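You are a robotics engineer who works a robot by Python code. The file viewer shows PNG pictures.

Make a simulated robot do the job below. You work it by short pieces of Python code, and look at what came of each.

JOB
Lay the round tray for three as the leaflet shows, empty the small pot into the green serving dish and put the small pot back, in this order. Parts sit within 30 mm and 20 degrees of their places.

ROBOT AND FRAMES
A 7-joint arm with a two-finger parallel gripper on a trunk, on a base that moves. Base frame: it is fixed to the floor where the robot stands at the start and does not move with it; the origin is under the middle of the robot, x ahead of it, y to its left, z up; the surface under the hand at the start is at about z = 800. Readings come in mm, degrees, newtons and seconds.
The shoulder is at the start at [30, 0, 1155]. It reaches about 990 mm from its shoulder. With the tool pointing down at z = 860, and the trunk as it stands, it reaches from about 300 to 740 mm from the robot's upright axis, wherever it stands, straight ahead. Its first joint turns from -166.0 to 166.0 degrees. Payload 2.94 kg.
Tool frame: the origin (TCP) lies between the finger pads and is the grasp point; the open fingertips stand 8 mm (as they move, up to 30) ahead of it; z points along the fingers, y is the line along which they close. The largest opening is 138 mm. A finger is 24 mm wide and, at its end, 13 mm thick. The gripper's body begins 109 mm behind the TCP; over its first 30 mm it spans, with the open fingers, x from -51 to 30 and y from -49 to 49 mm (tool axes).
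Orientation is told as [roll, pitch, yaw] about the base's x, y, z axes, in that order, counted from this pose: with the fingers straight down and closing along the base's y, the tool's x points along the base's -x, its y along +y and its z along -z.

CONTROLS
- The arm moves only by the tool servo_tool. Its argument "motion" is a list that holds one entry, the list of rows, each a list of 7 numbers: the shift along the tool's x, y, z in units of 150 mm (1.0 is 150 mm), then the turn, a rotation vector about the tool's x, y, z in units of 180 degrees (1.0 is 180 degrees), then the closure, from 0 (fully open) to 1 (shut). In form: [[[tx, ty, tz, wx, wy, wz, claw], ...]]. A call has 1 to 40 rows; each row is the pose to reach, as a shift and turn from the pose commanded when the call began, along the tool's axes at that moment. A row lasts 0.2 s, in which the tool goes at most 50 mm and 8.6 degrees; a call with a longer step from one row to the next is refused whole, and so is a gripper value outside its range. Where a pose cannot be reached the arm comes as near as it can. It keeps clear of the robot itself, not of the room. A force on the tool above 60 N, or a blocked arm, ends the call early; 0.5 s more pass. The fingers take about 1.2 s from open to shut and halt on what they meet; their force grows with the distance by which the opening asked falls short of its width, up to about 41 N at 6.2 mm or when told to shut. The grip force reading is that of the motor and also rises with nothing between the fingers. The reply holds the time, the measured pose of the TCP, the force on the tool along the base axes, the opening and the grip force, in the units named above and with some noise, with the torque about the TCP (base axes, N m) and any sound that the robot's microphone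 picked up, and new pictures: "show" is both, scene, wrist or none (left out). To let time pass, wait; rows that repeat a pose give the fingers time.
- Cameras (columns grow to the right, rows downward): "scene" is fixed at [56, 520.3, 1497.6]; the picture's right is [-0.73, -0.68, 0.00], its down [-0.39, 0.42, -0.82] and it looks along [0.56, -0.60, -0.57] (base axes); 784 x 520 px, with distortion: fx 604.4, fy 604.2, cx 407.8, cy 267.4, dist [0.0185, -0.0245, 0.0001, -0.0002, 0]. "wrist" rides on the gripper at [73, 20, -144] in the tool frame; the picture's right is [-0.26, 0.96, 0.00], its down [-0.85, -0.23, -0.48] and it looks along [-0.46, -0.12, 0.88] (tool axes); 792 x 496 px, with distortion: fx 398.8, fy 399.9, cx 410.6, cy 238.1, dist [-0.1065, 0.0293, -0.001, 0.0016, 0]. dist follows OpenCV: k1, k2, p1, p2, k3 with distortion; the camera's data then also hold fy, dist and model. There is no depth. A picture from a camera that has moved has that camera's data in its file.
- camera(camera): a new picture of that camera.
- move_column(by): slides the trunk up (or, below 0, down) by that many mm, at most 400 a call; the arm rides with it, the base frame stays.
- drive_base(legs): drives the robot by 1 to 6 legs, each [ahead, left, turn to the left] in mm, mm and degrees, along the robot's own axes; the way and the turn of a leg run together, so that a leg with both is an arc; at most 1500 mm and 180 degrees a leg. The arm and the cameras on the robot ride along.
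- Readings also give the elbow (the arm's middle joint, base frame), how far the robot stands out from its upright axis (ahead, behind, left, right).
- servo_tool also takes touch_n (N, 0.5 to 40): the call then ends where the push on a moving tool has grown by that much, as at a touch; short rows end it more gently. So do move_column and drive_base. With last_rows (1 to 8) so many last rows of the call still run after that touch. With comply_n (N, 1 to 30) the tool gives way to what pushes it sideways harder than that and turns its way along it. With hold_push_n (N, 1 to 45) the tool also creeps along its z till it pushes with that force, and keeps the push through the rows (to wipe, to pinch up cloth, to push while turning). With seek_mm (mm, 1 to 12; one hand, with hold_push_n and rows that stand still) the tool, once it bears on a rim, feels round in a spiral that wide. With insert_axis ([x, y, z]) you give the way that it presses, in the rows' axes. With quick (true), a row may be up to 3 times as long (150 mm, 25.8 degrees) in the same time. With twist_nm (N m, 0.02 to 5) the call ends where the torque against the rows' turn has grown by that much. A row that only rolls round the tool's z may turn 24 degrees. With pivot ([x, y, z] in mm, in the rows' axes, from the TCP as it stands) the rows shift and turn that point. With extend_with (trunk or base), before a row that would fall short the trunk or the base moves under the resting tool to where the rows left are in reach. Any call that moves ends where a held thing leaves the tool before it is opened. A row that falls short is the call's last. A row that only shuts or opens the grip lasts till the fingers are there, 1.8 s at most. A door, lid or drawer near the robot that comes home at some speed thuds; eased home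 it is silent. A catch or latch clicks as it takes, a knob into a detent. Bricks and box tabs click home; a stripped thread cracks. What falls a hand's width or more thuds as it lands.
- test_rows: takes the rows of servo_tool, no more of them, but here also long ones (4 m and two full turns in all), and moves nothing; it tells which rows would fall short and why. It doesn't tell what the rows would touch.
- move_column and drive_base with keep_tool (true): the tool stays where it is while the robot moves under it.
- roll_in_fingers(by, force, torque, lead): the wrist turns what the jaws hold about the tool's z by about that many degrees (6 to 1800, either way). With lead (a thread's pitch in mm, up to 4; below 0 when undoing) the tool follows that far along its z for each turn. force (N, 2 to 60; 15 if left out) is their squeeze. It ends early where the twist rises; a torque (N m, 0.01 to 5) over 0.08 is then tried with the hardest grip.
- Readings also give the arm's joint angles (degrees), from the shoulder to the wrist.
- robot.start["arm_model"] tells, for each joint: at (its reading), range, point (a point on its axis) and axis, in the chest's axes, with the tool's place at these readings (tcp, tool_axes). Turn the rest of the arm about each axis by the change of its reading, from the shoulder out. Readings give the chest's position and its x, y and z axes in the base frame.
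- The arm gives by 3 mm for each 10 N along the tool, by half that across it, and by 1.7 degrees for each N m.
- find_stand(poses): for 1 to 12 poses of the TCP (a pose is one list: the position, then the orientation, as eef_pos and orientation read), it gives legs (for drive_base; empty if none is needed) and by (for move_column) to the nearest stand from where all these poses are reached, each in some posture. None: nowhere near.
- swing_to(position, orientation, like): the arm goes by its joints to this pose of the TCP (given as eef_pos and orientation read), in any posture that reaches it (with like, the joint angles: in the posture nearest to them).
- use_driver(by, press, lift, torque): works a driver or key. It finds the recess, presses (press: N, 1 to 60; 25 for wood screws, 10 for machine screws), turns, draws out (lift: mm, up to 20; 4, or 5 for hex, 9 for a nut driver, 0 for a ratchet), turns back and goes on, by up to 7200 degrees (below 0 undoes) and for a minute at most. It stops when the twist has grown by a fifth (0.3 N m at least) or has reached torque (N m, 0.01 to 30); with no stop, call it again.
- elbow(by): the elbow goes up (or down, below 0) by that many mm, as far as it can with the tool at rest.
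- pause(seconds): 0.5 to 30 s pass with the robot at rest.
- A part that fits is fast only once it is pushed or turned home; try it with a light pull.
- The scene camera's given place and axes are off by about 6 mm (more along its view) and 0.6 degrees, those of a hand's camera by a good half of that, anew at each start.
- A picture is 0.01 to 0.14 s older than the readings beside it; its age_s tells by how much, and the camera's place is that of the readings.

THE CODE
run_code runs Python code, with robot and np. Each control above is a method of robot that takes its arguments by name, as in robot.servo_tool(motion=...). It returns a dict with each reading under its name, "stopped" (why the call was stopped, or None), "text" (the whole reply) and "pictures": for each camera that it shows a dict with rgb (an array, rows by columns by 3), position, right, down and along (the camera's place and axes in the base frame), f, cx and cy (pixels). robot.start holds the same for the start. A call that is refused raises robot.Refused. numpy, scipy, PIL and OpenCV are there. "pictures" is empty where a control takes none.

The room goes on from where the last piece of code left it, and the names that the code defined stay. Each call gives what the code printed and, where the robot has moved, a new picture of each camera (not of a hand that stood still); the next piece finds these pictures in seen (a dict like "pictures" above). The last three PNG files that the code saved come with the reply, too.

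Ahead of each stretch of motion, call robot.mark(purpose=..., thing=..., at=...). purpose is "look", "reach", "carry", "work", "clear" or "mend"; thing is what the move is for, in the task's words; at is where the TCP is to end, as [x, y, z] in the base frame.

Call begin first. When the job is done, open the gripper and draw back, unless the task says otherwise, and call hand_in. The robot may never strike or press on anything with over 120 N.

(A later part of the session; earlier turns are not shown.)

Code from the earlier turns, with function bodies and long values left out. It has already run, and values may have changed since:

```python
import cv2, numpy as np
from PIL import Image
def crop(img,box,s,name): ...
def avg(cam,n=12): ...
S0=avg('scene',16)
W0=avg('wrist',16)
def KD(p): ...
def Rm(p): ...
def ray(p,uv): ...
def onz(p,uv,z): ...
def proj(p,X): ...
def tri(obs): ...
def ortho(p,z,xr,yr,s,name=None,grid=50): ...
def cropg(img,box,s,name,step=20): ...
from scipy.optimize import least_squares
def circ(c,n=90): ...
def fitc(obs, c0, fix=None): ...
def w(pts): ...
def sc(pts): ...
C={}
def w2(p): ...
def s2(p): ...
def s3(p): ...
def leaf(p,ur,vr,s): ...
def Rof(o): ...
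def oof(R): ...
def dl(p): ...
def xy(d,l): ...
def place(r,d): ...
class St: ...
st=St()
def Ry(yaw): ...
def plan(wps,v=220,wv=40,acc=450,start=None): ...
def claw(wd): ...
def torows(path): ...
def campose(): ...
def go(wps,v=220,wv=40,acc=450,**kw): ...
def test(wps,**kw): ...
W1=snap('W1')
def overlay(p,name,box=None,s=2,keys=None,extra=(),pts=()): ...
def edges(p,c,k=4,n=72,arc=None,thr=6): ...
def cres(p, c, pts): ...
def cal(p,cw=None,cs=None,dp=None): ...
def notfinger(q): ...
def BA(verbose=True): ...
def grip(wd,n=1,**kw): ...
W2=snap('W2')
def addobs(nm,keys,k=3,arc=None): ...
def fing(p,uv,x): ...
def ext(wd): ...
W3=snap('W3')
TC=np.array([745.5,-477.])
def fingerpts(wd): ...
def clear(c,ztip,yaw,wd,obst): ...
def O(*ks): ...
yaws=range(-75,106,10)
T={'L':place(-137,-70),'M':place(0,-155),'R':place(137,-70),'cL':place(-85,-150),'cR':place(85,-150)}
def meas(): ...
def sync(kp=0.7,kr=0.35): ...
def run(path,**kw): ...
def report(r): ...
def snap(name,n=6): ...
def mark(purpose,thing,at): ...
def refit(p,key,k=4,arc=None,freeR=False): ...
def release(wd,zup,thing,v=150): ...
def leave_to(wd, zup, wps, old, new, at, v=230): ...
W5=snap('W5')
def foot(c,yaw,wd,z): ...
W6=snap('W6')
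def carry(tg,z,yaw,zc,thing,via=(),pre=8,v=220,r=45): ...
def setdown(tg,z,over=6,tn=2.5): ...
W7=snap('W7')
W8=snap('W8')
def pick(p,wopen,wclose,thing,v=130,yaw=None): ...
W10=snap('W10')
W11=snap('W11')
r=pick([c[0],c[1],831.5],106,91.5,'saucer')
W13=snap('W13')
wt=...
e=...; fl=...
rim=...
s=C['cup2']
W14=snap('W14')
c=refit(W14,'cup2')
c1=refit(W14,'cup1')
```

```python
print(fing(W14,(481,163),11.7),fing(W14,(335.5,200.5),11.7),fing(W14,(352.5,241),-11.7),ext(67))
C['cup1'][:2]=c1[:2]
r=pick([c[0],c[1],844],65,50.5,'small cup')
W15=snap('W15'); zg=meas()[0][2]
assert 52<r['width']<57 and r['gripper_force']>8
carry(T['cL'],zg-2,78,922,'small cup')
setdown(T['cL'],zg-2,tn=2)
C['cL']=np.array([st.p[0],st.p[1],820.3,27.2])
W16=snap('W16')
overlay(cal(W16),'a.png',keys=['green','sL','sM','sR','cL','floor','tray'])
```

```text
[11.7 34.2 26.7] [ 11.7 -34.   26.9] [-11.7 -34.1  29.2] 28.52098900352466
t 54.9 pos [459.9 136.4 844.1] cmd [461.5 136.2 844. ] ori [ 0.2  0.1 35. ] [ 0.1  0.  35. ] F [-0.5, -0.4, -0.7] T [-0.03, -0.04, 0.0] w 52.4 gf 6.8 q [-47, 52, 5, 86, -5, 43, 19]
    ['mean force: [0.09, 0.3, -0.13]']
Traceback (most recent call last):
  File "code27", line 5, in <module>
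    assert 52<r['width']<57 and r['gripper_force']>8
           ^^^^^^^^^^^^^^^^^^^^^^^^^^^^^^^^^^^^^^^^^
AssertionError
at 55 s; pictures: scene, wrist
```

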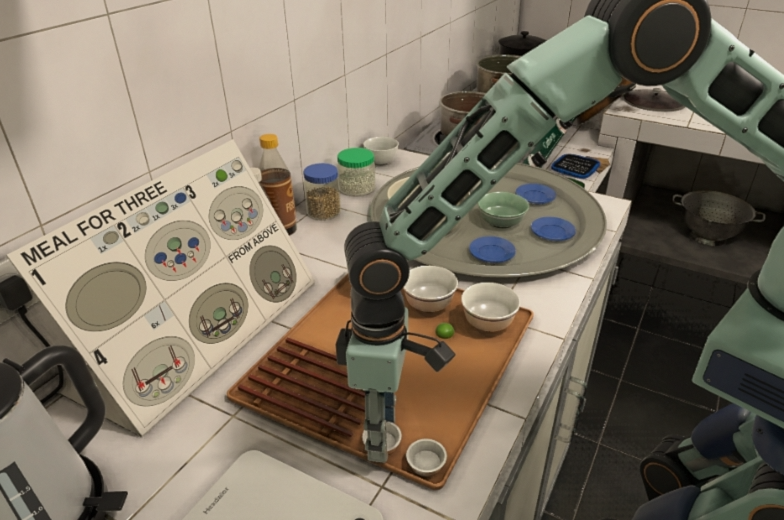

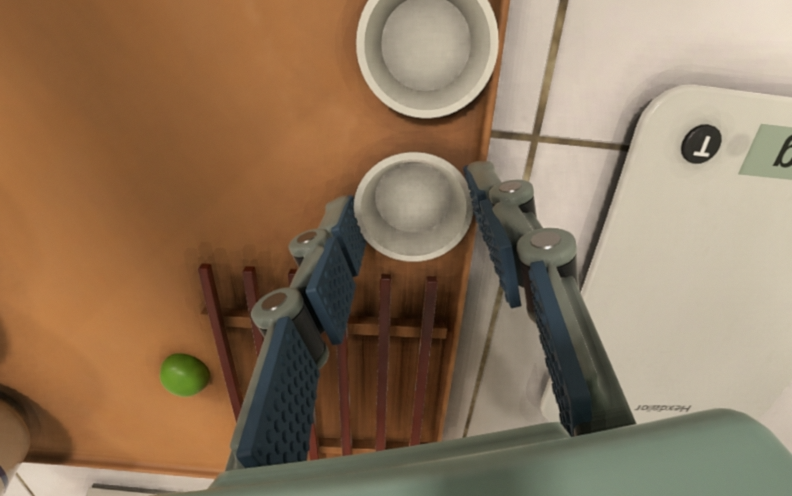

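```python
carry(T['cL'],zg-2,78,922,'small cup')
Wx=snap('W15b')
print(st.last['width'],st.last['gripper_force'])
setdown(T['cL'],zg-2,tn=2)
C['cL']=np.array([st.p[0],st.p[1],820.3,27.2])
W16=snap('W16')
overlay(cal(W16),'a.png',keys=['green','sL','sM','sR','cL','floor','tray'])
```

```text
t 59.1 pos [ 583.1 -433.7  852.4] cmd [ 580.8 -434.2  850.1] ori [-0.2 -0.1 77.7] [ 0.  0. 78.] F [0.4, 0.4, -0.6] T [0.01, -0.01, 0.01] w 52.4 gf 7.0 q [24, 44, 11, 102, -13, 35, -84]
52.4 7.0
t 60.4 pos [ 581.3 -435.4  842.4] cmd [ 581.3 -435.4  842.4] ori [-0.2 -0.1 77.7] [-0.1 -0.1 77.8] F [0.2, 0.4, -0.6] T [-0.03, -0.05, 0.0] w 52.4 gf 6.2 q [24, 45, 10, 102, -13, 34, -83]
    ["stopped in row 4: the force on the tool changed by as much as was asked; the commanded pose now lies on the row's line, as far along as the tool got"]
at 60 s; pictures: scene, wrist, a.png
```

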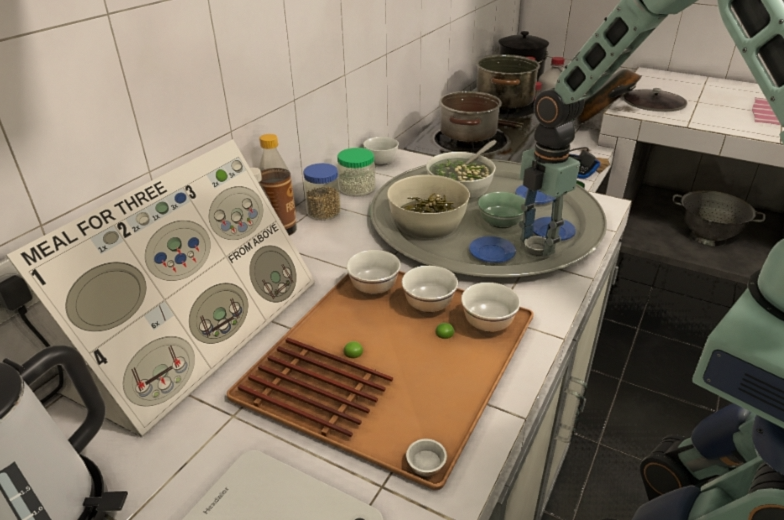

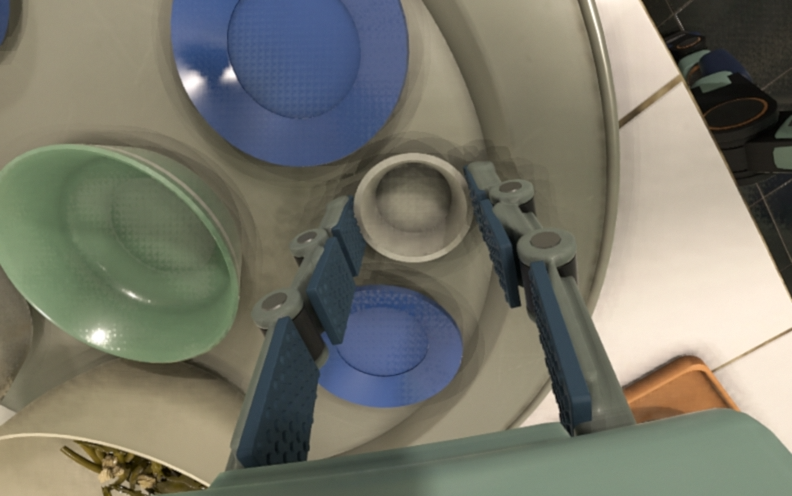

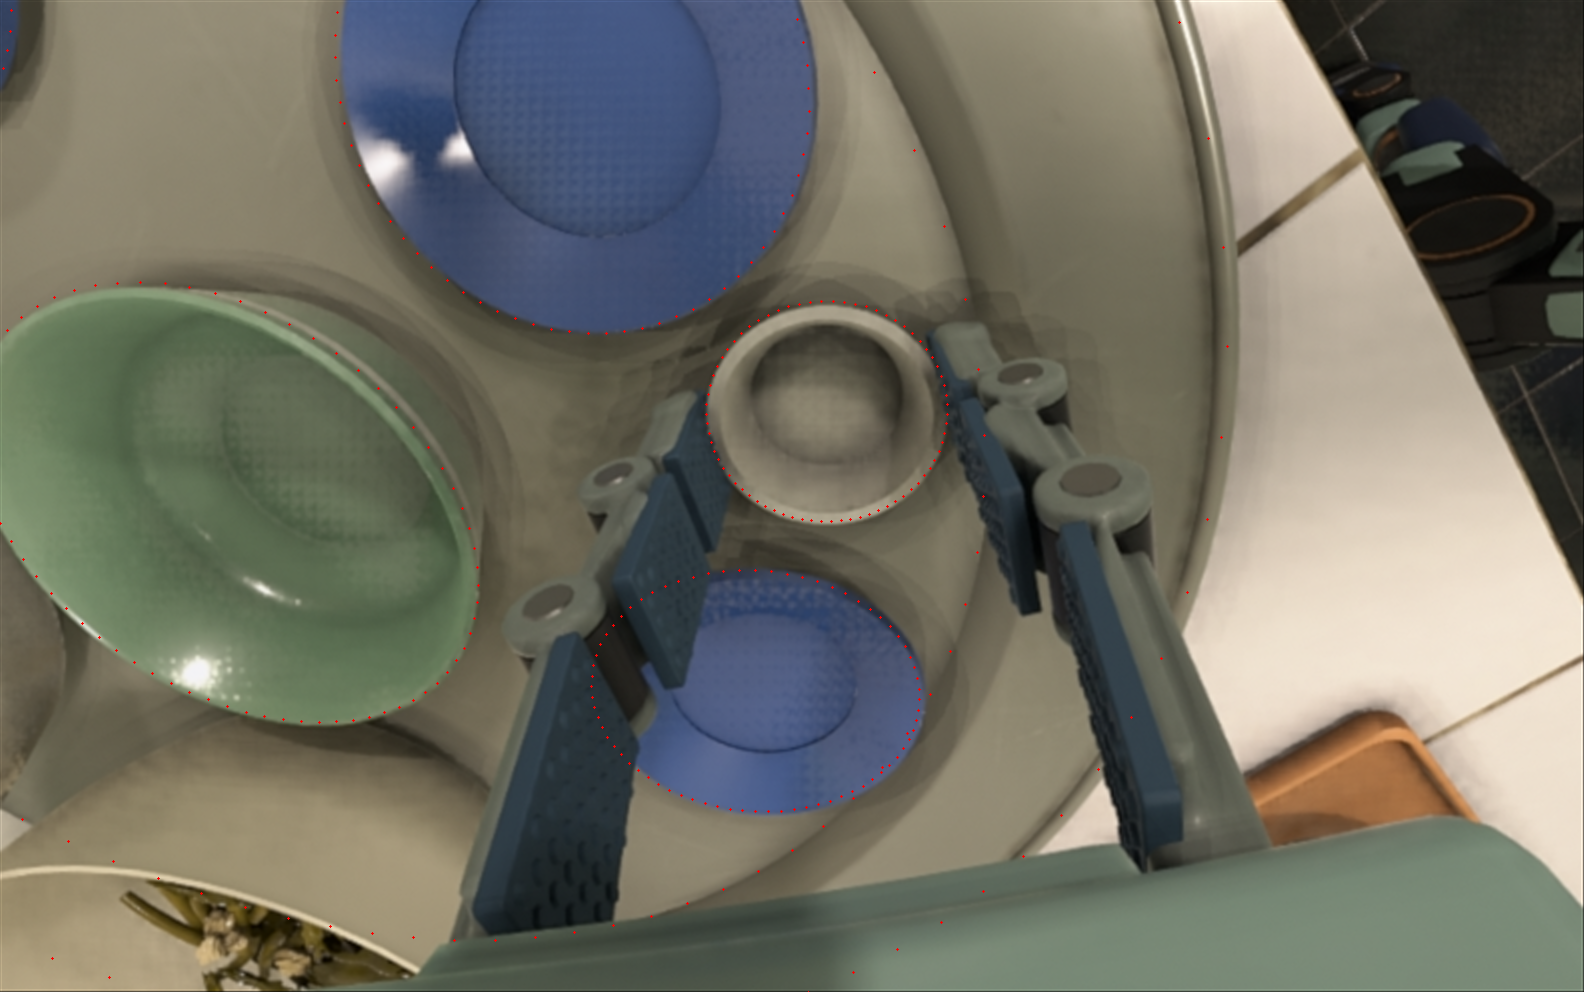

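```python
s=C['cup1']
leave_to(62,918,[dict(p=[s[0]+3,s[1]-10,920],yaw=10,w=67,r=45),dict(p=[s[0],s[1],890])],'small cup','small cup',[s[0],s[1],844])
W17=snap('W17'); c=refit(W17,'cup1')
assert np.linalg.norm(c[:2]-s[:2])<4
r=pick([c[0],c[1],843.5],65,49.5,'small cup')
W18=snap('W18'); zg=meas()[0][2]
assert 51<r['width']<57 and r['gripper_force']>4
carry(T['cR'],zg-2,-48,920,'small cup')
W19=snap('W19')
overlay(cal(W19),'a.png',keys=['green','sL','sM','sR','cL','floor','tray'])
```

```text
t 61.0 pos [ 582.1 -434.9  841.5] cmd [ 581.3 -435.4  842.4] ori [-0.2 -0.  78.3] [-0.1 -0.1 77.8] F [-0.9, -0.3, 0.3] T [-0.01, -0.03, -0.02] w 61.8 gf 0.2 q [24, 45, 11, 102, -13, 34, -84]
    ['mean force: [0.07, 0.34, -0.39]']
t 64.9 pos [392.8 116.3 890.8] cmd [394.9 118.2 890. ] ori [ 0.1 -0.1 10. ] [ 0.  0. 10.] F [-0.2, -0.4, 0.6] T [0.02, -0.06, 0.0] w 66.6 gf 0.1 q [-55, 40, 0, 100, 0, 40, 45]
cup1 refit [395.5 117.3 822.4  27.2] shift [ 0.7 -0.9  0.   0. ] inl 72 / 72
t 66.7 pos [396.3 118.6 844.5] cmd [395.5 117.3 843.5] ori [-0.   0.  10.1] [ 0. -0. 10.] F [0.2, 0.2, 0.4] T [0.01, -0.01, 0.02] w 53.2 gf 14.8 q [-55, 46, 0, 99, 0, 35, 45]
    ['mean force: [-0.07, -0.02, 0.05]']
t 71.8 pos [ 625.3 -597.3  848.9] cmd [ 624.3 -596.4  850.5] ori [ -0.2  -0.  -47.8] [  0.   0. -48.] F [0.0, 0.2, -0.5] T [0.04, -0.02, -0.01] w 53.2 gf 14.6 q [20, 57, -16, 75, 17, 50, 8]
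at 72 s; pictures: scene, wrist, a.png
```

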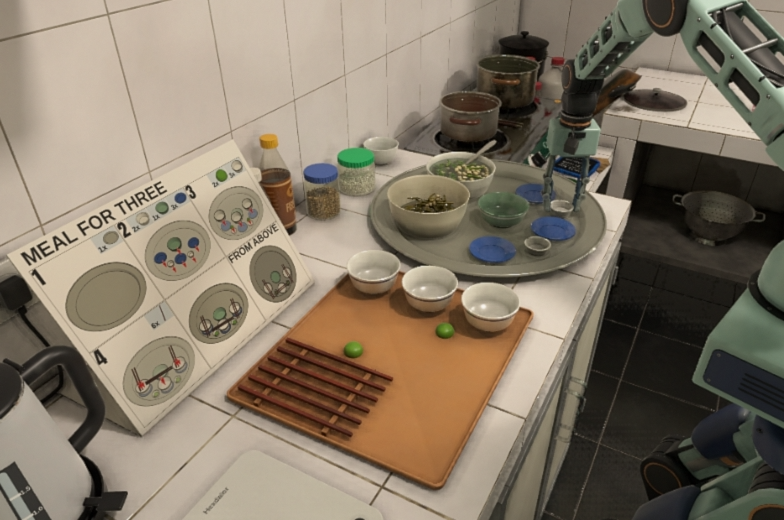

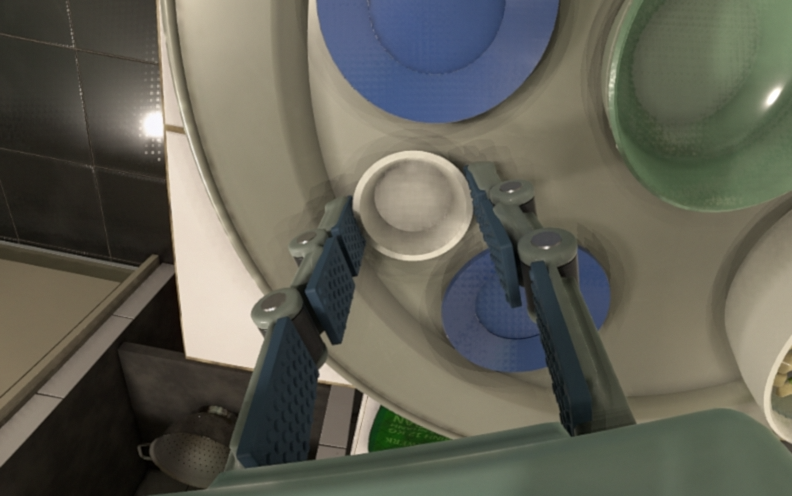

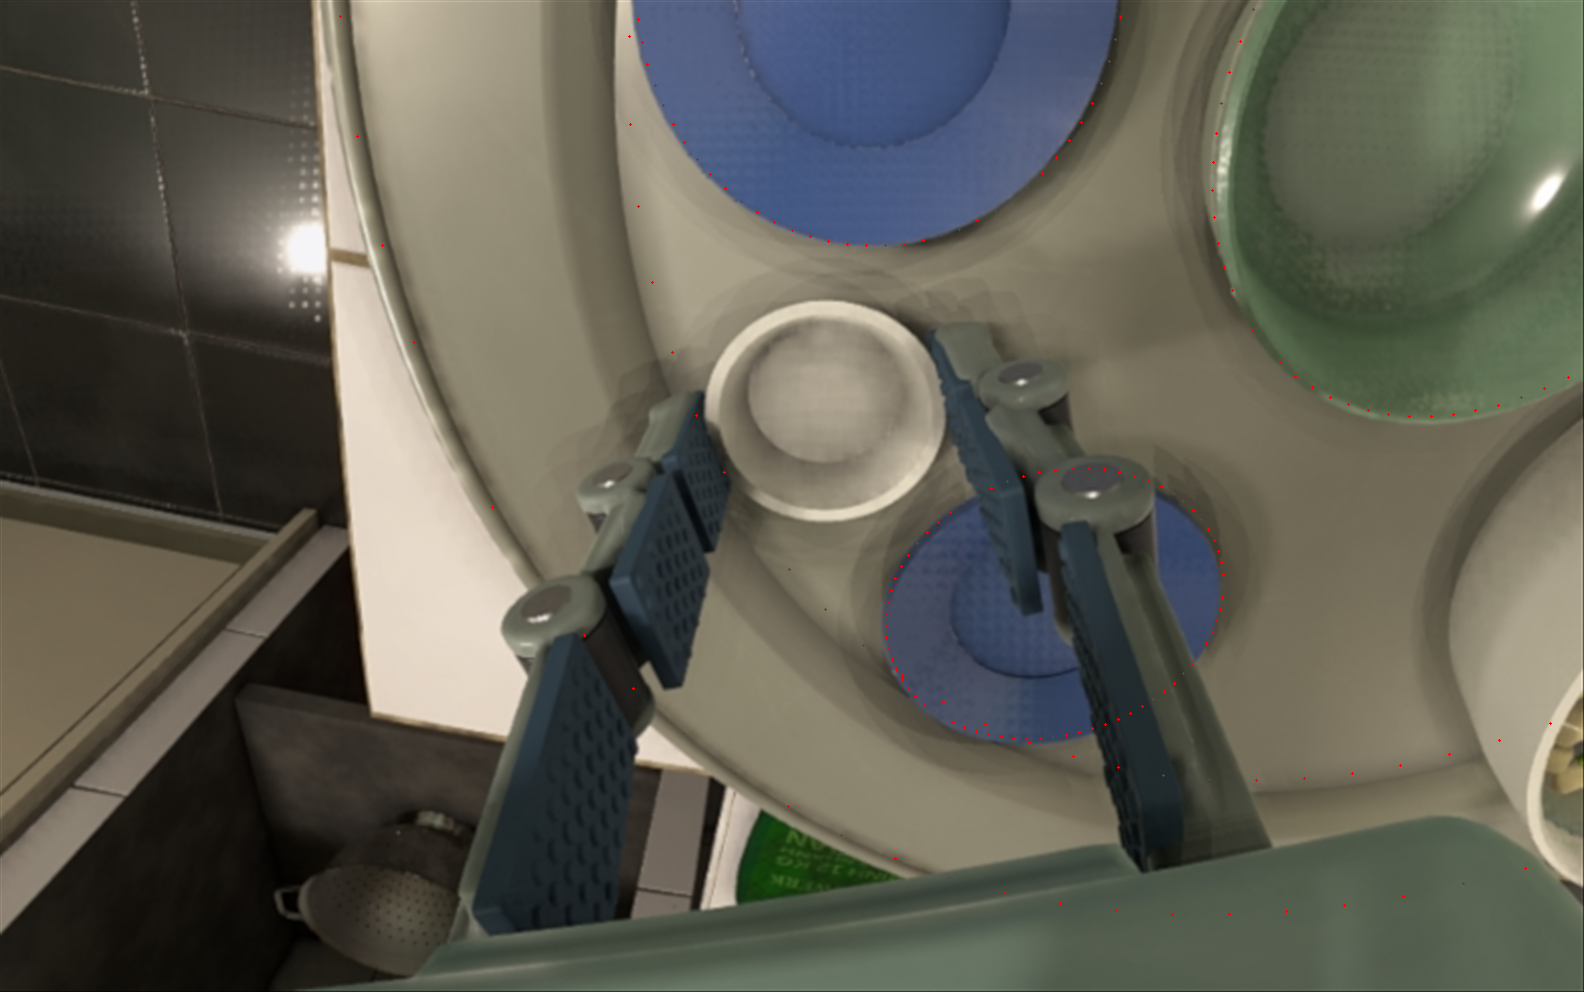

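```python
setdown(T['cR'],zg-2,tn=2)
C['cR']=np.array([st.p[0],st.p[1],820.3,27.2])
W20=snap('W20')
def limesil(p,c):
    q=cal(p); uv=proj(q,[c[0],c[1],810]); im=p['f32']
    m=((im[...,1]>im[...,0]*0.98)&(im[...,1]>im[...,2]*1.5)).astype(np.uint8)
    n,lab=cv2.connectedComponents(m); l=lab[int(uv[1]),int(uv[0])]
    if l==0: return None
    cn=max(cv2.findContours((lab==l).astype(np.uint8),cv2.RETR_EXTERNAL,cv2.CHAIN_APPROX_NONE)[0],key=len)[:,0].astype(float)
    return cn
dirs=np.array([[np.cos(a),np.sin(a)] for a in np.linspace(0,2*np.pi,24,endpoint=False)])
def limemodel(v):
    x,y,z0,a,h,cyl=v; t=np.linspace(0,2*np.pi,48,endpoint=False); ph=np.linspace(0,np.pi/2,12)
    X=[np.c_[x+a*np.cos(f)*np.cos(t),y+a*np.cos(f)*np.sin(t),np.full(48,z0+cyl+h*np.sin(f))] for f in ph]+[np.c_[x+a*np.cos(t),y+a*np.sin(t),np.full(48,z0)]]
    return np.vstack(X)
for k,ps in(('lime1',[W0,S0,W5,W6,W8]),('lime2',[S0,W1,W2,W6,W11,W15])):
    ob=[(cal(p),(limesil(p,C[k])@dirs.T).max(0)+0.5) for p in ps if limesil(p,C[k]) is not None]
    f=lambda v:np.concatenate([(proj(q,limemodel([*v,0]))@dirs.T).max(0)-s for q,s in ob])
    s_=least_squares(f,[C[k][0],C[k][1],804,16,17],loss='soft_l1'); print(k,s_.x.round(1),np.std(s_.fun).round(2),len(ob))
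    C[k][:2]=s_.x[:2]
Image.fromarray(np.hstack([cropg(W6['rgb'],(690,260,780,350),6,None,0),cropg(W6['rgb'],(395,298,485,388),6,None,0)])).save('a.png')
ci,e=fitc([(cal(W2),np.array([(225,470),(510,200),(718,410),(430,728),(300,290),(650,600)])/6+[500,0]),(cal(W14),np.array([(760,325),(820,268),(882,325),(820,384)])/2-0)][:1],(395.4,118.8,807,18),fix=[0,1]); print('cup floor',ci,e)
ci,e=fitc([(cal(W2),np.array([(213,500),(600,115),(890,400),(500,835)])/6+[500,0])],(395.4,118.8,822.4,24),fix=[2]); print('cup inner rim',ci,e)
```

```text
t 73.2 pos [ 624.2 -596.3  840.6] cmd [ 624.2 -596.3  840.6] ori [ -0.2   0.  -47.8] [ -0.1   0.  -47.9] F [0.6, 0.3, 0.9] T [0.04, 0.0, 0.01] w 53.2 gf 15.0 q [20, 58, -15, 75, 17, 49, 8]
    ["stopped in row 4: the force on the tool changed by as much as was asked; the commanded pose now lies on the row's line, as far along as the tool got"]
lime1 [ 551.6 -105.2  805.5   15.8   16.8] 0.83 5
lime2 [630.3  35.2 805.2  15.6  16.3] 1.33 6
cup floor [395.4        118.8        808.6495168   18.71696789] 0.7287312596631284
cup inner rim [395.49537598 119.38698201 822.4         24.0081708 ] 0.021735243740742826
at 73 s; pictures: scene, wrist, a.png
```

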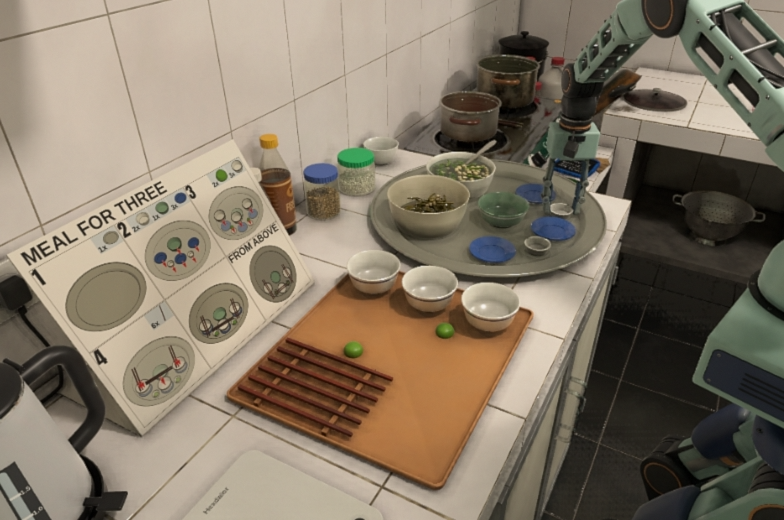

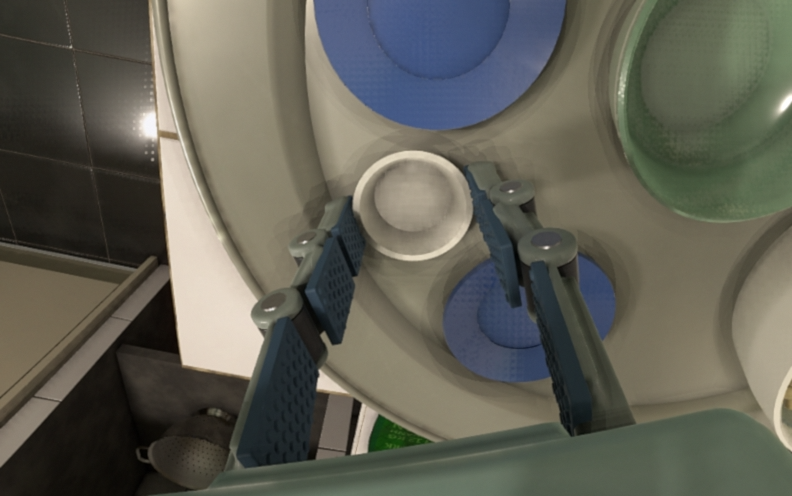

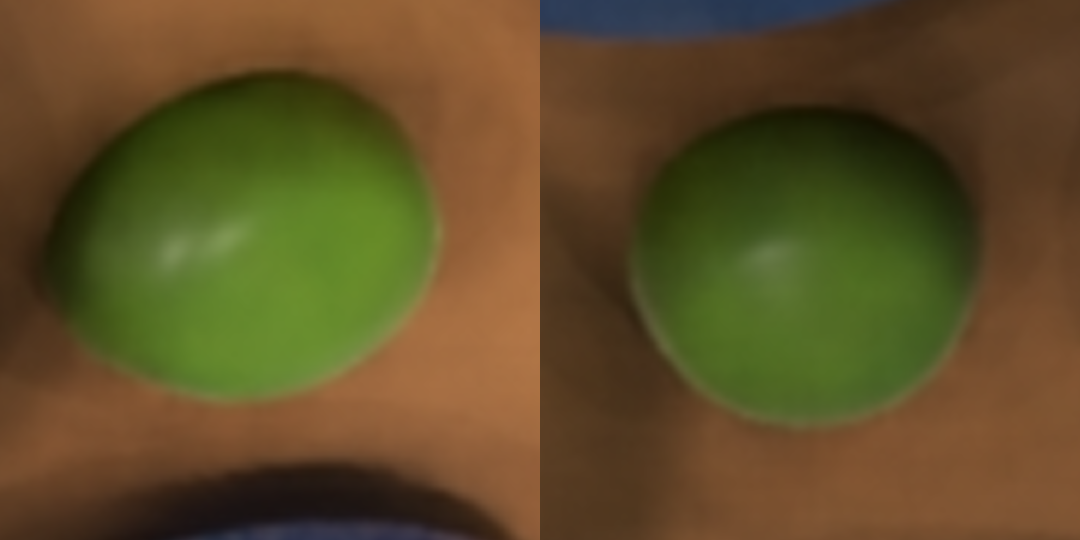

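```python
def w1(p): return np.array(p)/6+[370,200]
ne=[(235,352),(420,305),(600,260),(788,212),(978,165),(1170,118)]; fe=[(556,1325),(697,1298),(841,1271),(985,1240),(1128,1211),(1274,1182)]
sn=[(726,592),(697,631),(666,674),(634,717),(600,764),(566,815)]; sf=[(309,434),(273,469),(235,507),(197,545),(158,584),(117,624)]
n14=[(479,442),(553,445),(703,453),None,(777,458),(853,462)]
STK=[]
for i in range(6):
    a,ea=tri([(cal(W1),w1(ne[i])),(cal(S0),sc(sn[i]))]); b,eb=tri([(cal(W1),w1(fe[i])),(cal(S0),sc(sf[i]))])
    STK.append((a,b)); print(i,dl(a).round(1),a[2].round(1),dl(b).round(1),b[2].round(1),np.linalg.norm(a-b).round(1),np.abs(np.r_[ea+eb]).max())
print(dl(C['lime2']),dl(C['lime1']))
sticks={f's{t:.2f}':np.array([*(STK[0][0]*(1-t)+STK[0][1]*t)[:2],820,3.5]) for t in np.linspace(0,1,41)}
yaws=range(-90,91,10)
print('lime2',[(y,clear(C['lime2'],806,y,42,sticks)[0]) for y in yaws])
print('lime1 noA',[(y,clear(C['lime1'],806,y,42,O('bowlB'))[0]) for y in yaws])
print('lime1 noB',[(y,clear(C['lime1'],806,y,42,O('bowlA'))[0]) for y in yaws])
B={k:np.array([*C['s'+k][:2],859,50.2]) for k in 'LMR'}
for k in 'LMR':
    ob={**O('green','big','soup'),**{j:B[j] for j in 'LMR' if j!=k}}
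    print(k,[(y,clear(B[k],842,y,112,ob)[0]) for y in yaws])
for k,ob in(('bowlA',O('bowlB')),('bowlB',O('bowlC'))): print(k,[(y,clear(C[k],838,y,114,ob)[0]) for y in yaws])
```

```text
0 [526.5 -95.2] 815.6 [725.7 -92.5] 816.0 199.2 0.9
1 [525.1 -70.6] 817.3 [725.5 -68.3] 815.9 200.4 1.2
2 [525.2 -47.4] 816.1 [725.5 -43.6] 815.5 200.3 1.0
3 [524.5 -23.4] 816.5 [724.9 -19.3] 815.5 200.4 1.2
4 [524.3   0.7] 815.9 [724.4   4.7] 815.6 200.1 1.1
5 [523.8  24.9] 815.1 [723.8  28.8] 816.0 200.1 0.5
[ 617.92223742 -129.0948102 ] [ 505.5814443  -244.40964467]
lime2 [(-90, 11), (-80, 16), (-70, 17), (-60, 12), (-50, 6), (-40, 2), (-30, -1), (-20, -2), (-10, -3), (0, -2), (10, -3), (20, -3), (30, -3), (40, -3), (50, -2), (60, -2), (70, 1), (80, 6), (90, 11)]
lime1 noA [(-90, -12), (-80, -8), (-70, -3), (-60, 4), (-50, 10), (-40, 14), (-30, 19), (-20, 15), (-10, 11), (0, 5), (10, -1), (20, -7), (30, -11), (40, -13), (50, -12), (60, -10), (70, -11), (80, -13), (90, -12)]
lime1 noB [(-90, 7), (-80, 0), (-70, -6), (-60, -10), (-50, -12), (-40, -11), (-30, -9), (-20, -10), (-10, -12), (0, -11), (10, -7), (20, -2), (30, 5), (40, 11), (50, 15), (60, 19), (70, 16), (80, 12), (90, 7)]
L [(-90, 10), (-80, 9), (-70, 10), (-60, 15), (-50, 23), (-40, 34), (-30, 41), (-20, 34), (-10, 24), (0, 16), (10, 10), (20, 9), (30, 10), (40, 9), (50, 13), (60, 16), (70, 11), (80, 8), (90, 10)]
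M [(-90, -10), (-80, -12), (-70, -11), (-60, -12), (-50, -8), (-40, 0), (-30, 10), (-20, 22), (-10, 33), (0, 42), (10, 46), (20, 44), (30, 40), (40, 39), (50, 29), (60, 17), (70, 6), (80, -4), (90, -10)]
R [(-90, 33), (-80, 26), (-70, 22), (-60, 23), (-50, 23), (-40, 22), (-30, 25), (-20, 23), (-10, 19), (0, 20), (10, 19), (20, 20), (30, 25), (40, 33), (50, 39), (60, 39), (70, 42), (80, 42), (90, 33)]
bowlA [(-90, -6), (-80, -7), (-70, -7), (-60, -7), (-50, -2), (-40, 7), (-30, 18), (-20, 30), (-10, 41), (0, 51), (10, 61), (20, 64), (30, 54), (40, 43), (50, 33), (60, 21), (70, 10), (80, 0), (90, -6)]
bowlB [(-90, -6), (-80, -7), (-70, -7), (-60, -7), (-50, -2), (-40, 7), (-30, 18), (-20, 30), (-10, 41), (0, 51), (10, 61), (20, 63), (30, 53), (40, 43), (50, 33), (60, 21), (70, 9), (80, 0), (90, -6)]
at 73 s; pictures: none, as the robot has not moved
```

```python
s=C['lime2']
leave_to(62,918,[dict(p=[s[0],s[1]-10,920],yaw=-55,w=45,r=45),dict(p=[s[0],s[1],875])],'small cup','lime half',[s[0],s[1],836.5])
W21=snap('W21')
def limefit(p,k):
    q=cal(p); sil=(limesil(p,C[k])@dirs.T).max(0)+0.5
    s_=least_squares(lambda v:(proj(q,limemodel([v[0],v[1],805,v[2],16.6,0]))@dirs.T).max(0)-sil,[C[k][0],C[k][1],16],loss='soft_l1'); print(k,s_.x.round(1),np.std(s_.fun).round(2)); return s_.x
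c=limefit(W21,'lime2')
overlay(cal(W21),'a.png',(300,100,540,300),5,keys=[],extra=[[c[0],c[1],805,c[2]]],pts=foot(c,-55,44,807))
```

```text
t 73.7 pos [ 624.1 -596.4  840.6] cmd [ 624.2 -596.3  840.6] ori [ -0.2   0.  -47.8] [ -0.1   0.  -47.9] F [0.3, 0.0, 0.0] T [-0.02, -0.01, -0.02] w 62.0 gf 0.1 q [20, 58, -15, 75, 17, 49, 8]
    ['mean force: [0.14, -0.18, -0.04]']
t 77.8 pos [633.6  34.6 876.9] cmd [630.3  35.2 875. ] ori [  0.1  -0.1 -54.9] [  0.   0. -55.] F [-0.8, -0.9, 0.6] T [-0.01, 0.01, 0.03] w 44.7 gf 0.1 q [-41, 58, -16, 68, 16, 56, 78]
lime2 [631.2  33.6  15.8] 0.72
at 78 s; pictures: scene, wrist, a.png
```

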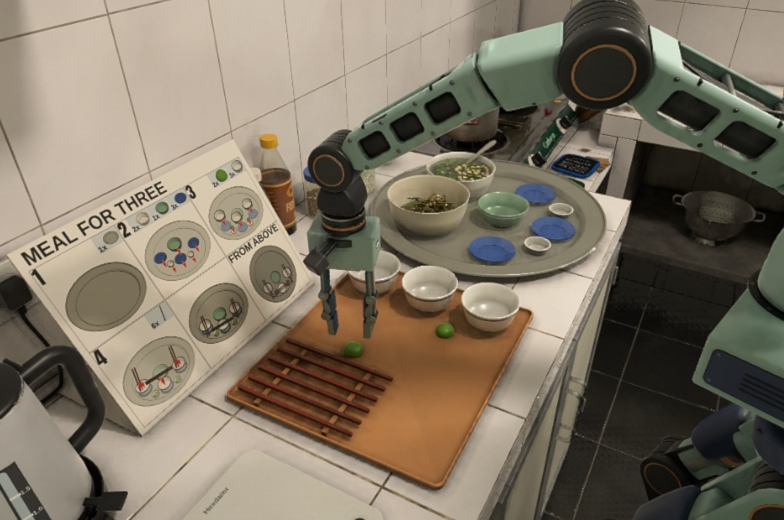

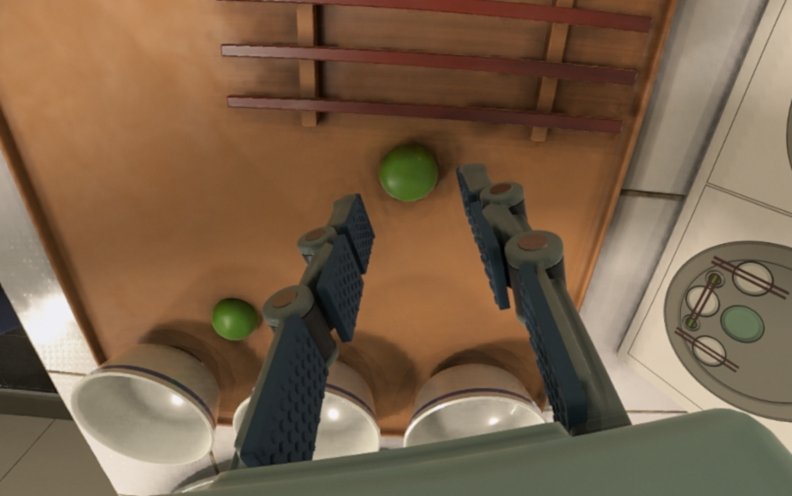

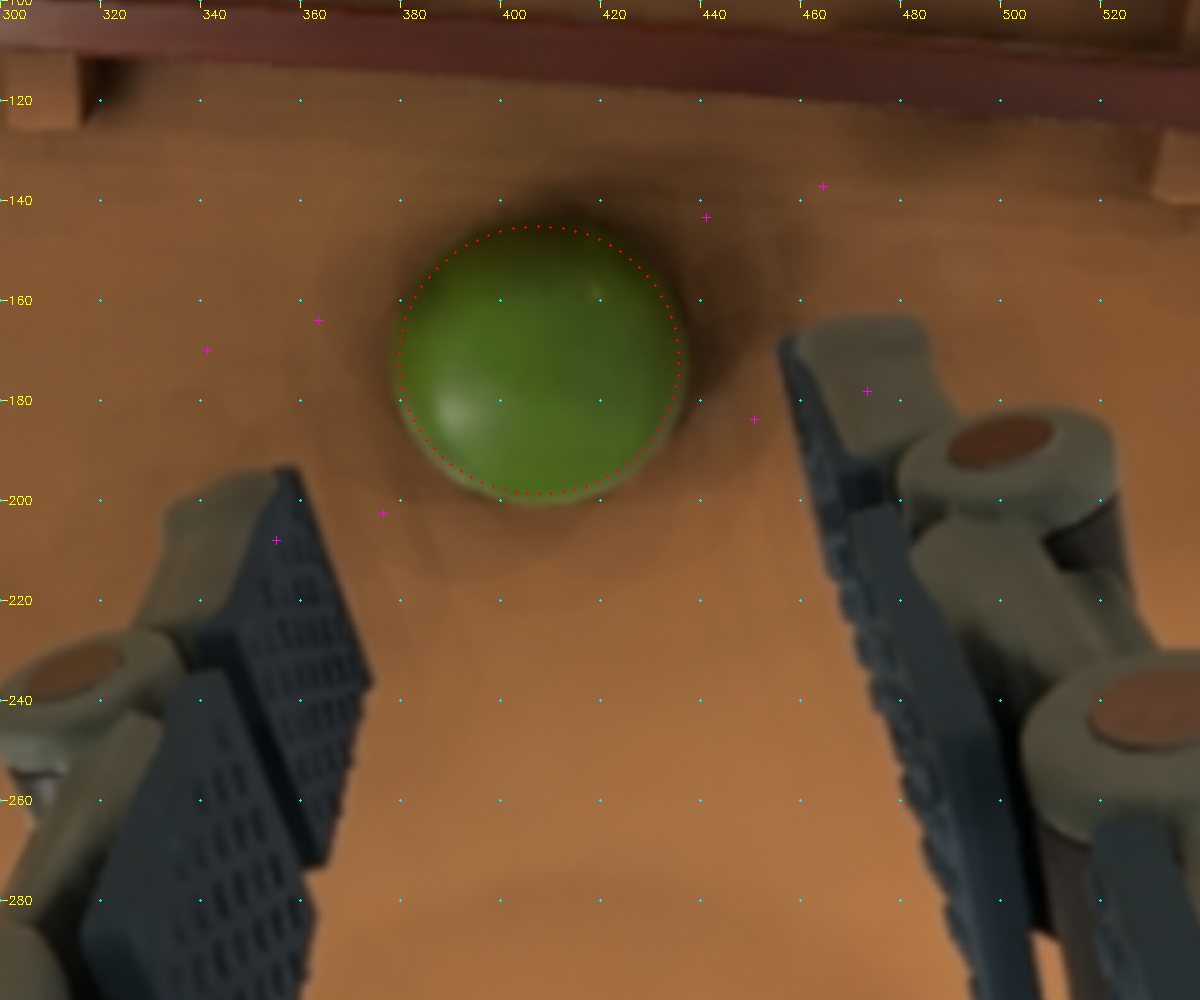

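```python
print(fing(W21,(455.5,168),11.7),fing(W21,(359.5,193.5),11.7),fing(W21,(374.7,236.5),-11.7),fing(W21,(365.5,273),-11.7),ext(44.7))
r=pick([c[0],c[1],836.3],43,28,'lime half',yaw=-62,v=100)
W22=snap('W22',12); zg=meas()[0][2]
cropg(W21['rgb'],(660,235,792,395),8,'a.png',0)
cropg(W22['rgb'],(660,235,792,420),8,'b.png',0)
cropg(W22['rgb'],(300,100,540,300),5,'c.png',0)
```

```text
[11.7 22.8 28.6] [ 11.7 -22.3  27.8] [-11.7 -22.5  28.2] [-11.7 -23.9  -3.2] 29.939356883674947
t 79.6 pos [632.   32.9 837.1] cmd [631.2  33.6 836.3] ori [  0.   -0.1 -62. ] [  0.   0. -62.] F [-1.1, -0.9, 0.1] T [0.01, 0.0, 0.01] w 32.8 gf 23.4 q [-41, 62, -16, 68, 18, 53, 84]
    ['mean force: [-0.05, -0.05, -0.07]']
at 80 s; pictures: scene, wrist, a.png, b.png, c.png
```

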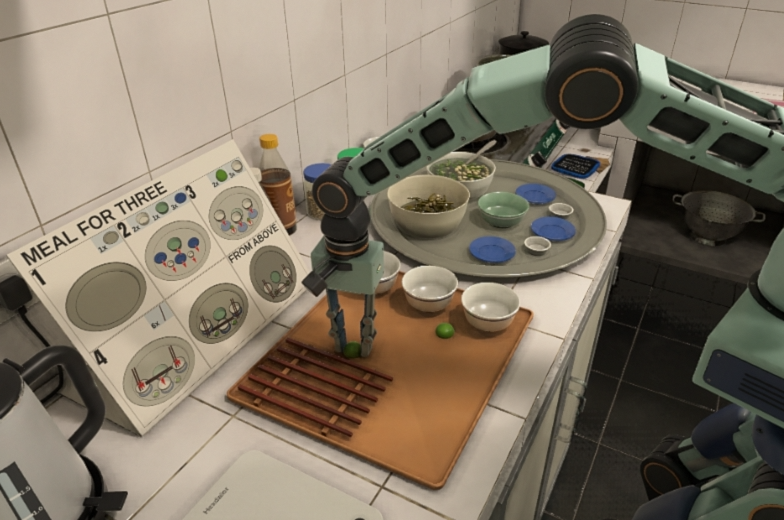

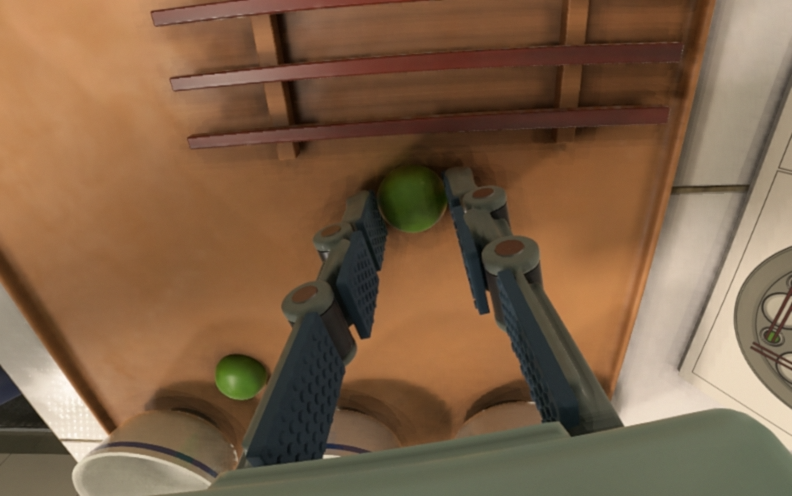

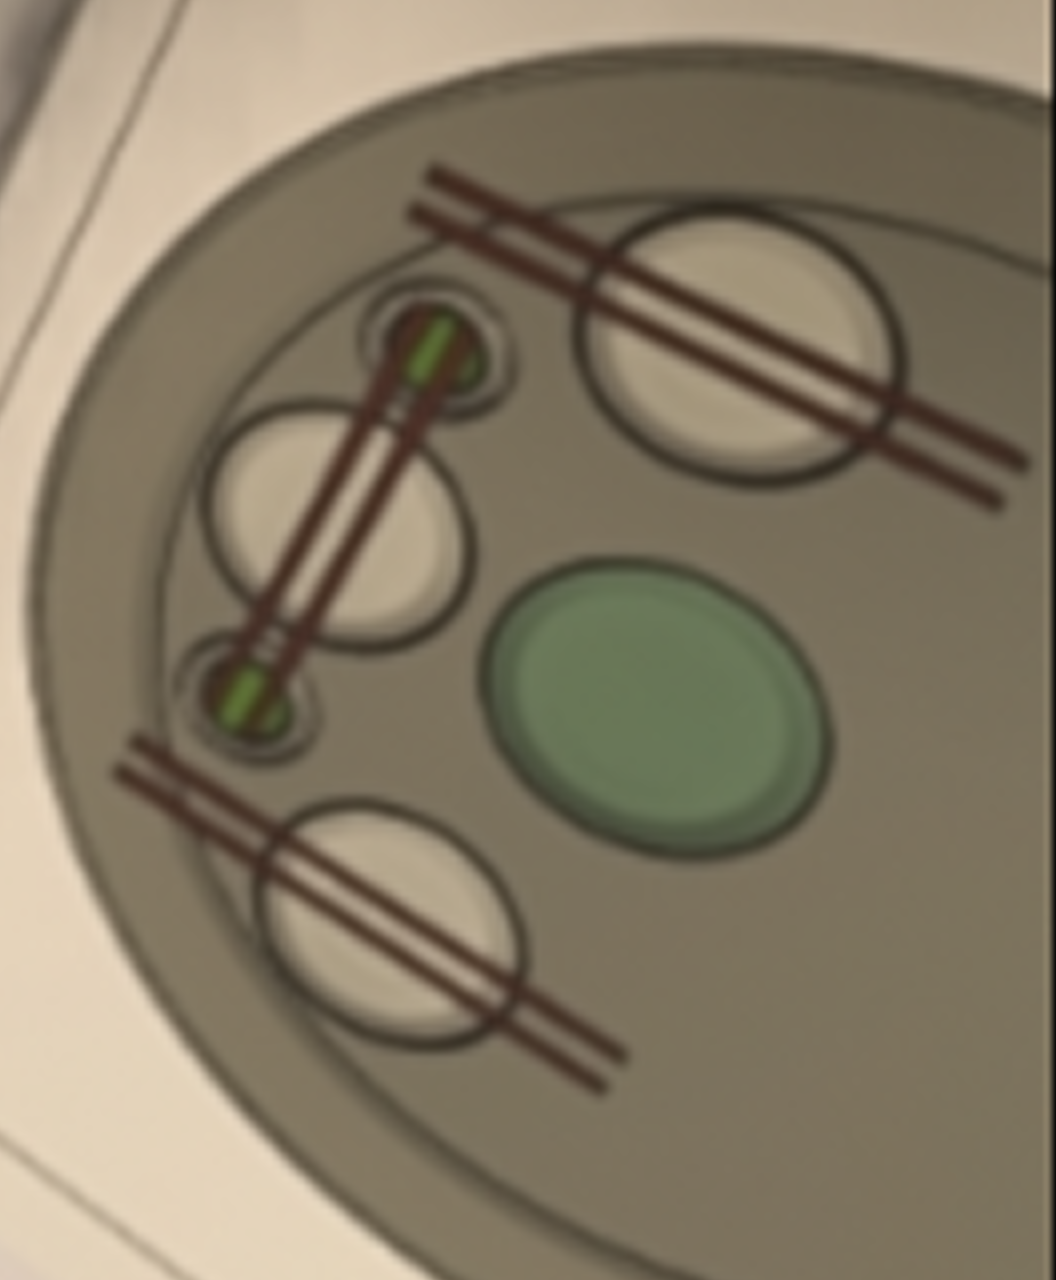

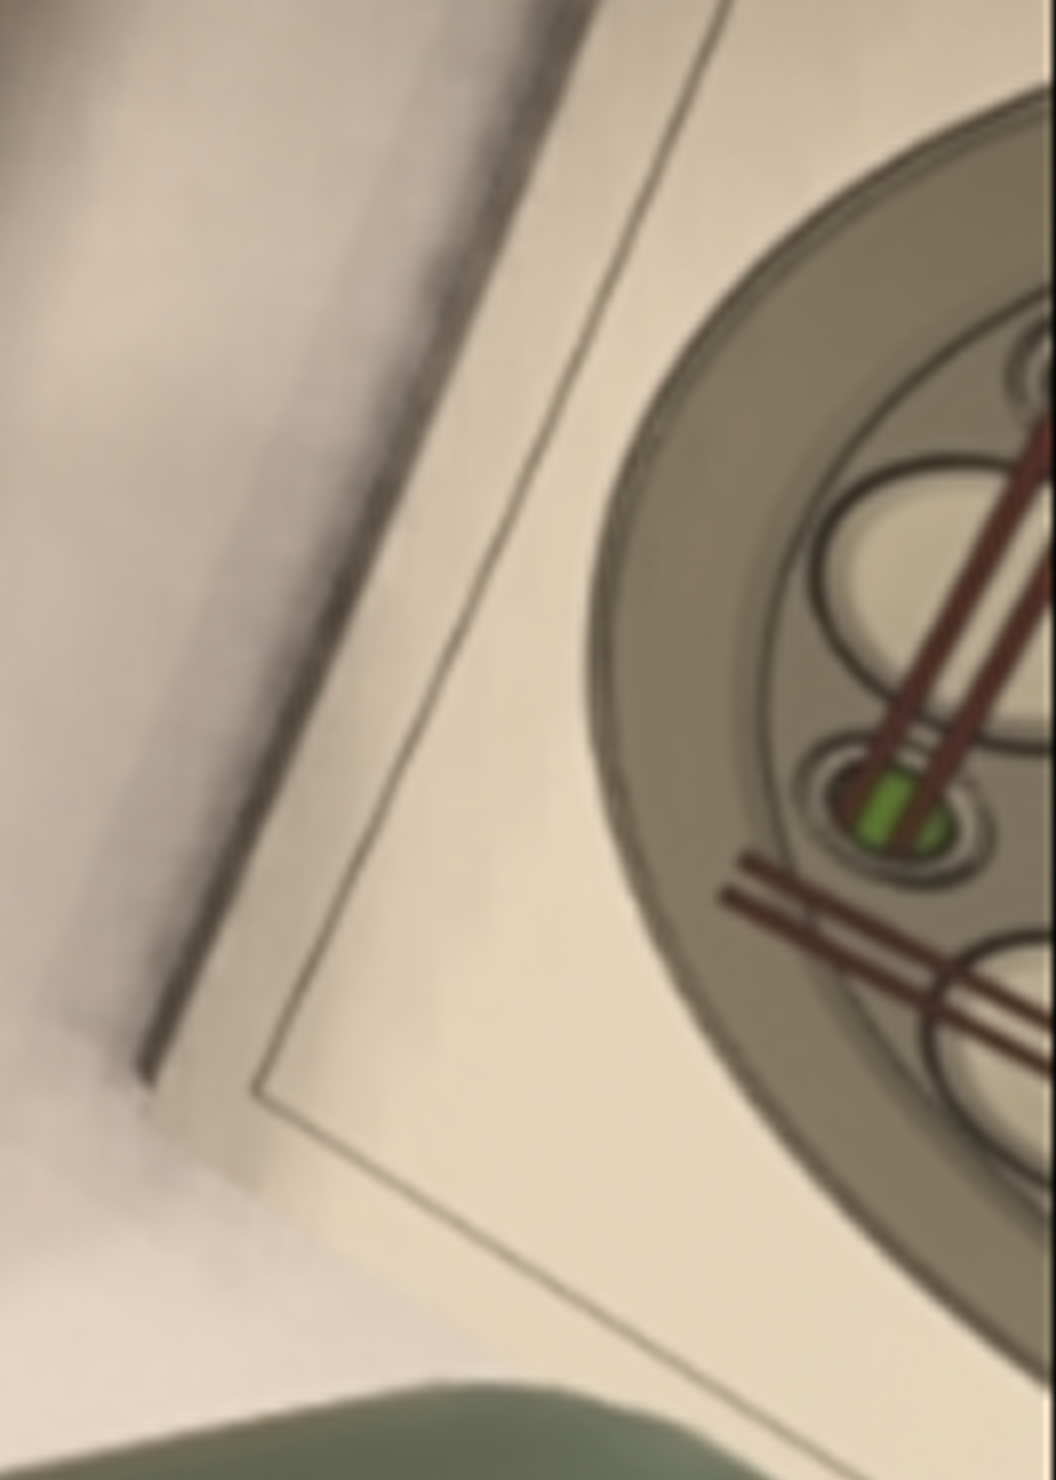

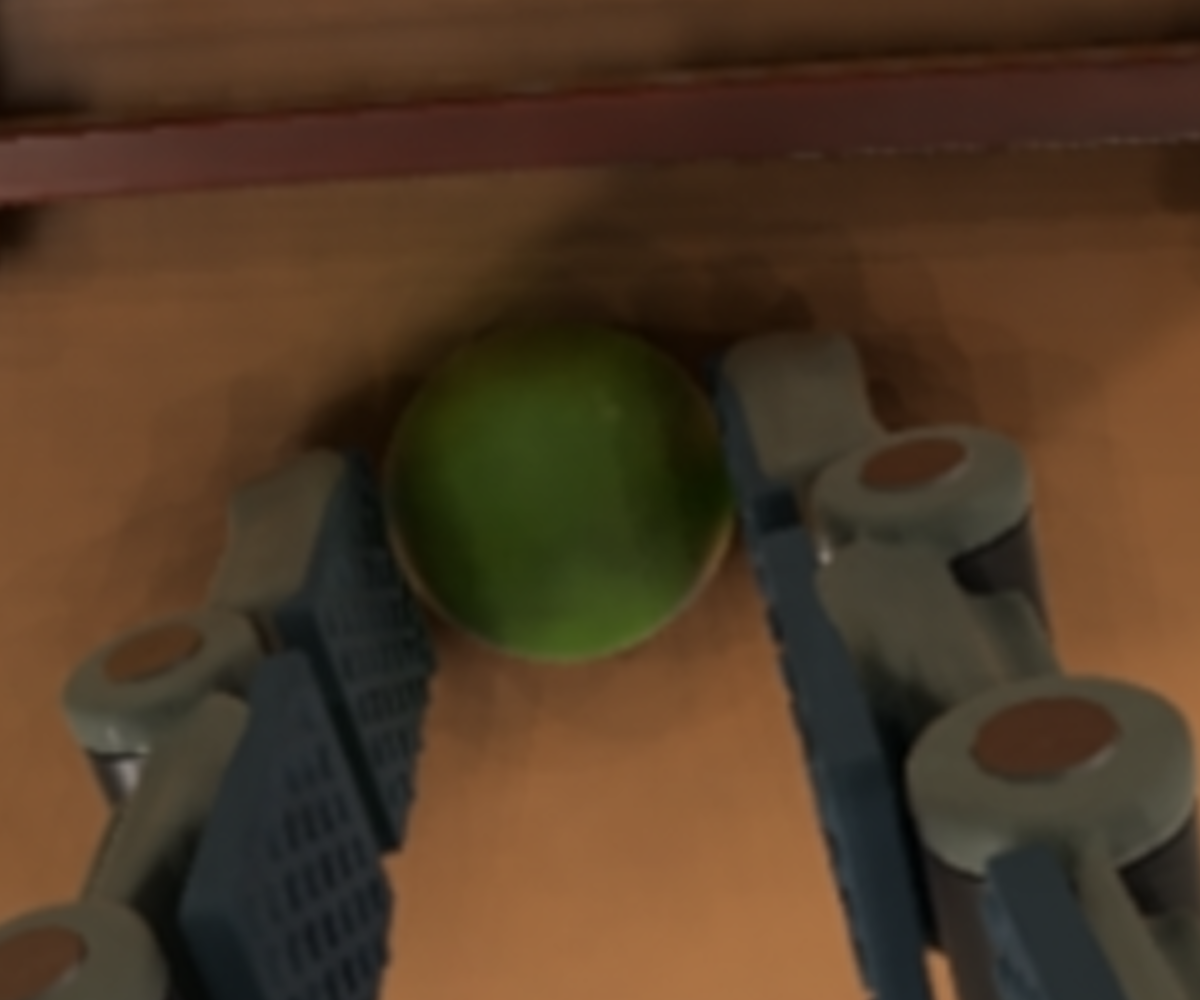

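```python
carry(C['cR'],852.5,-48,915,'lime half',pre=0)
W23=snap('W23'); c=refit(W23,'cR',k=3)
overlay(cal(W23),'a.png',(300,100,540,300),5,keys=['cR'])
```

```text
t 84.0 pos [ 620.9 -594.2  852.1] cmd [ 624.2 -596.3  852.5] ori [ -0.1   0.  -48.1] [  0.   0. -48.] F [-1.1, 1.0, -0.7] T [0.0, -0.06, 0.02] w 32.8 gf 23.2 q [21, 56, -14, 77, 16, 49, 9]
cR refit [ 623.6 -595.8  820.3   27.2] shift [-0.6  0.5  0.   0. ] inl 42 / 48
at 84 s; pictures: scene, wrist, a.png
```

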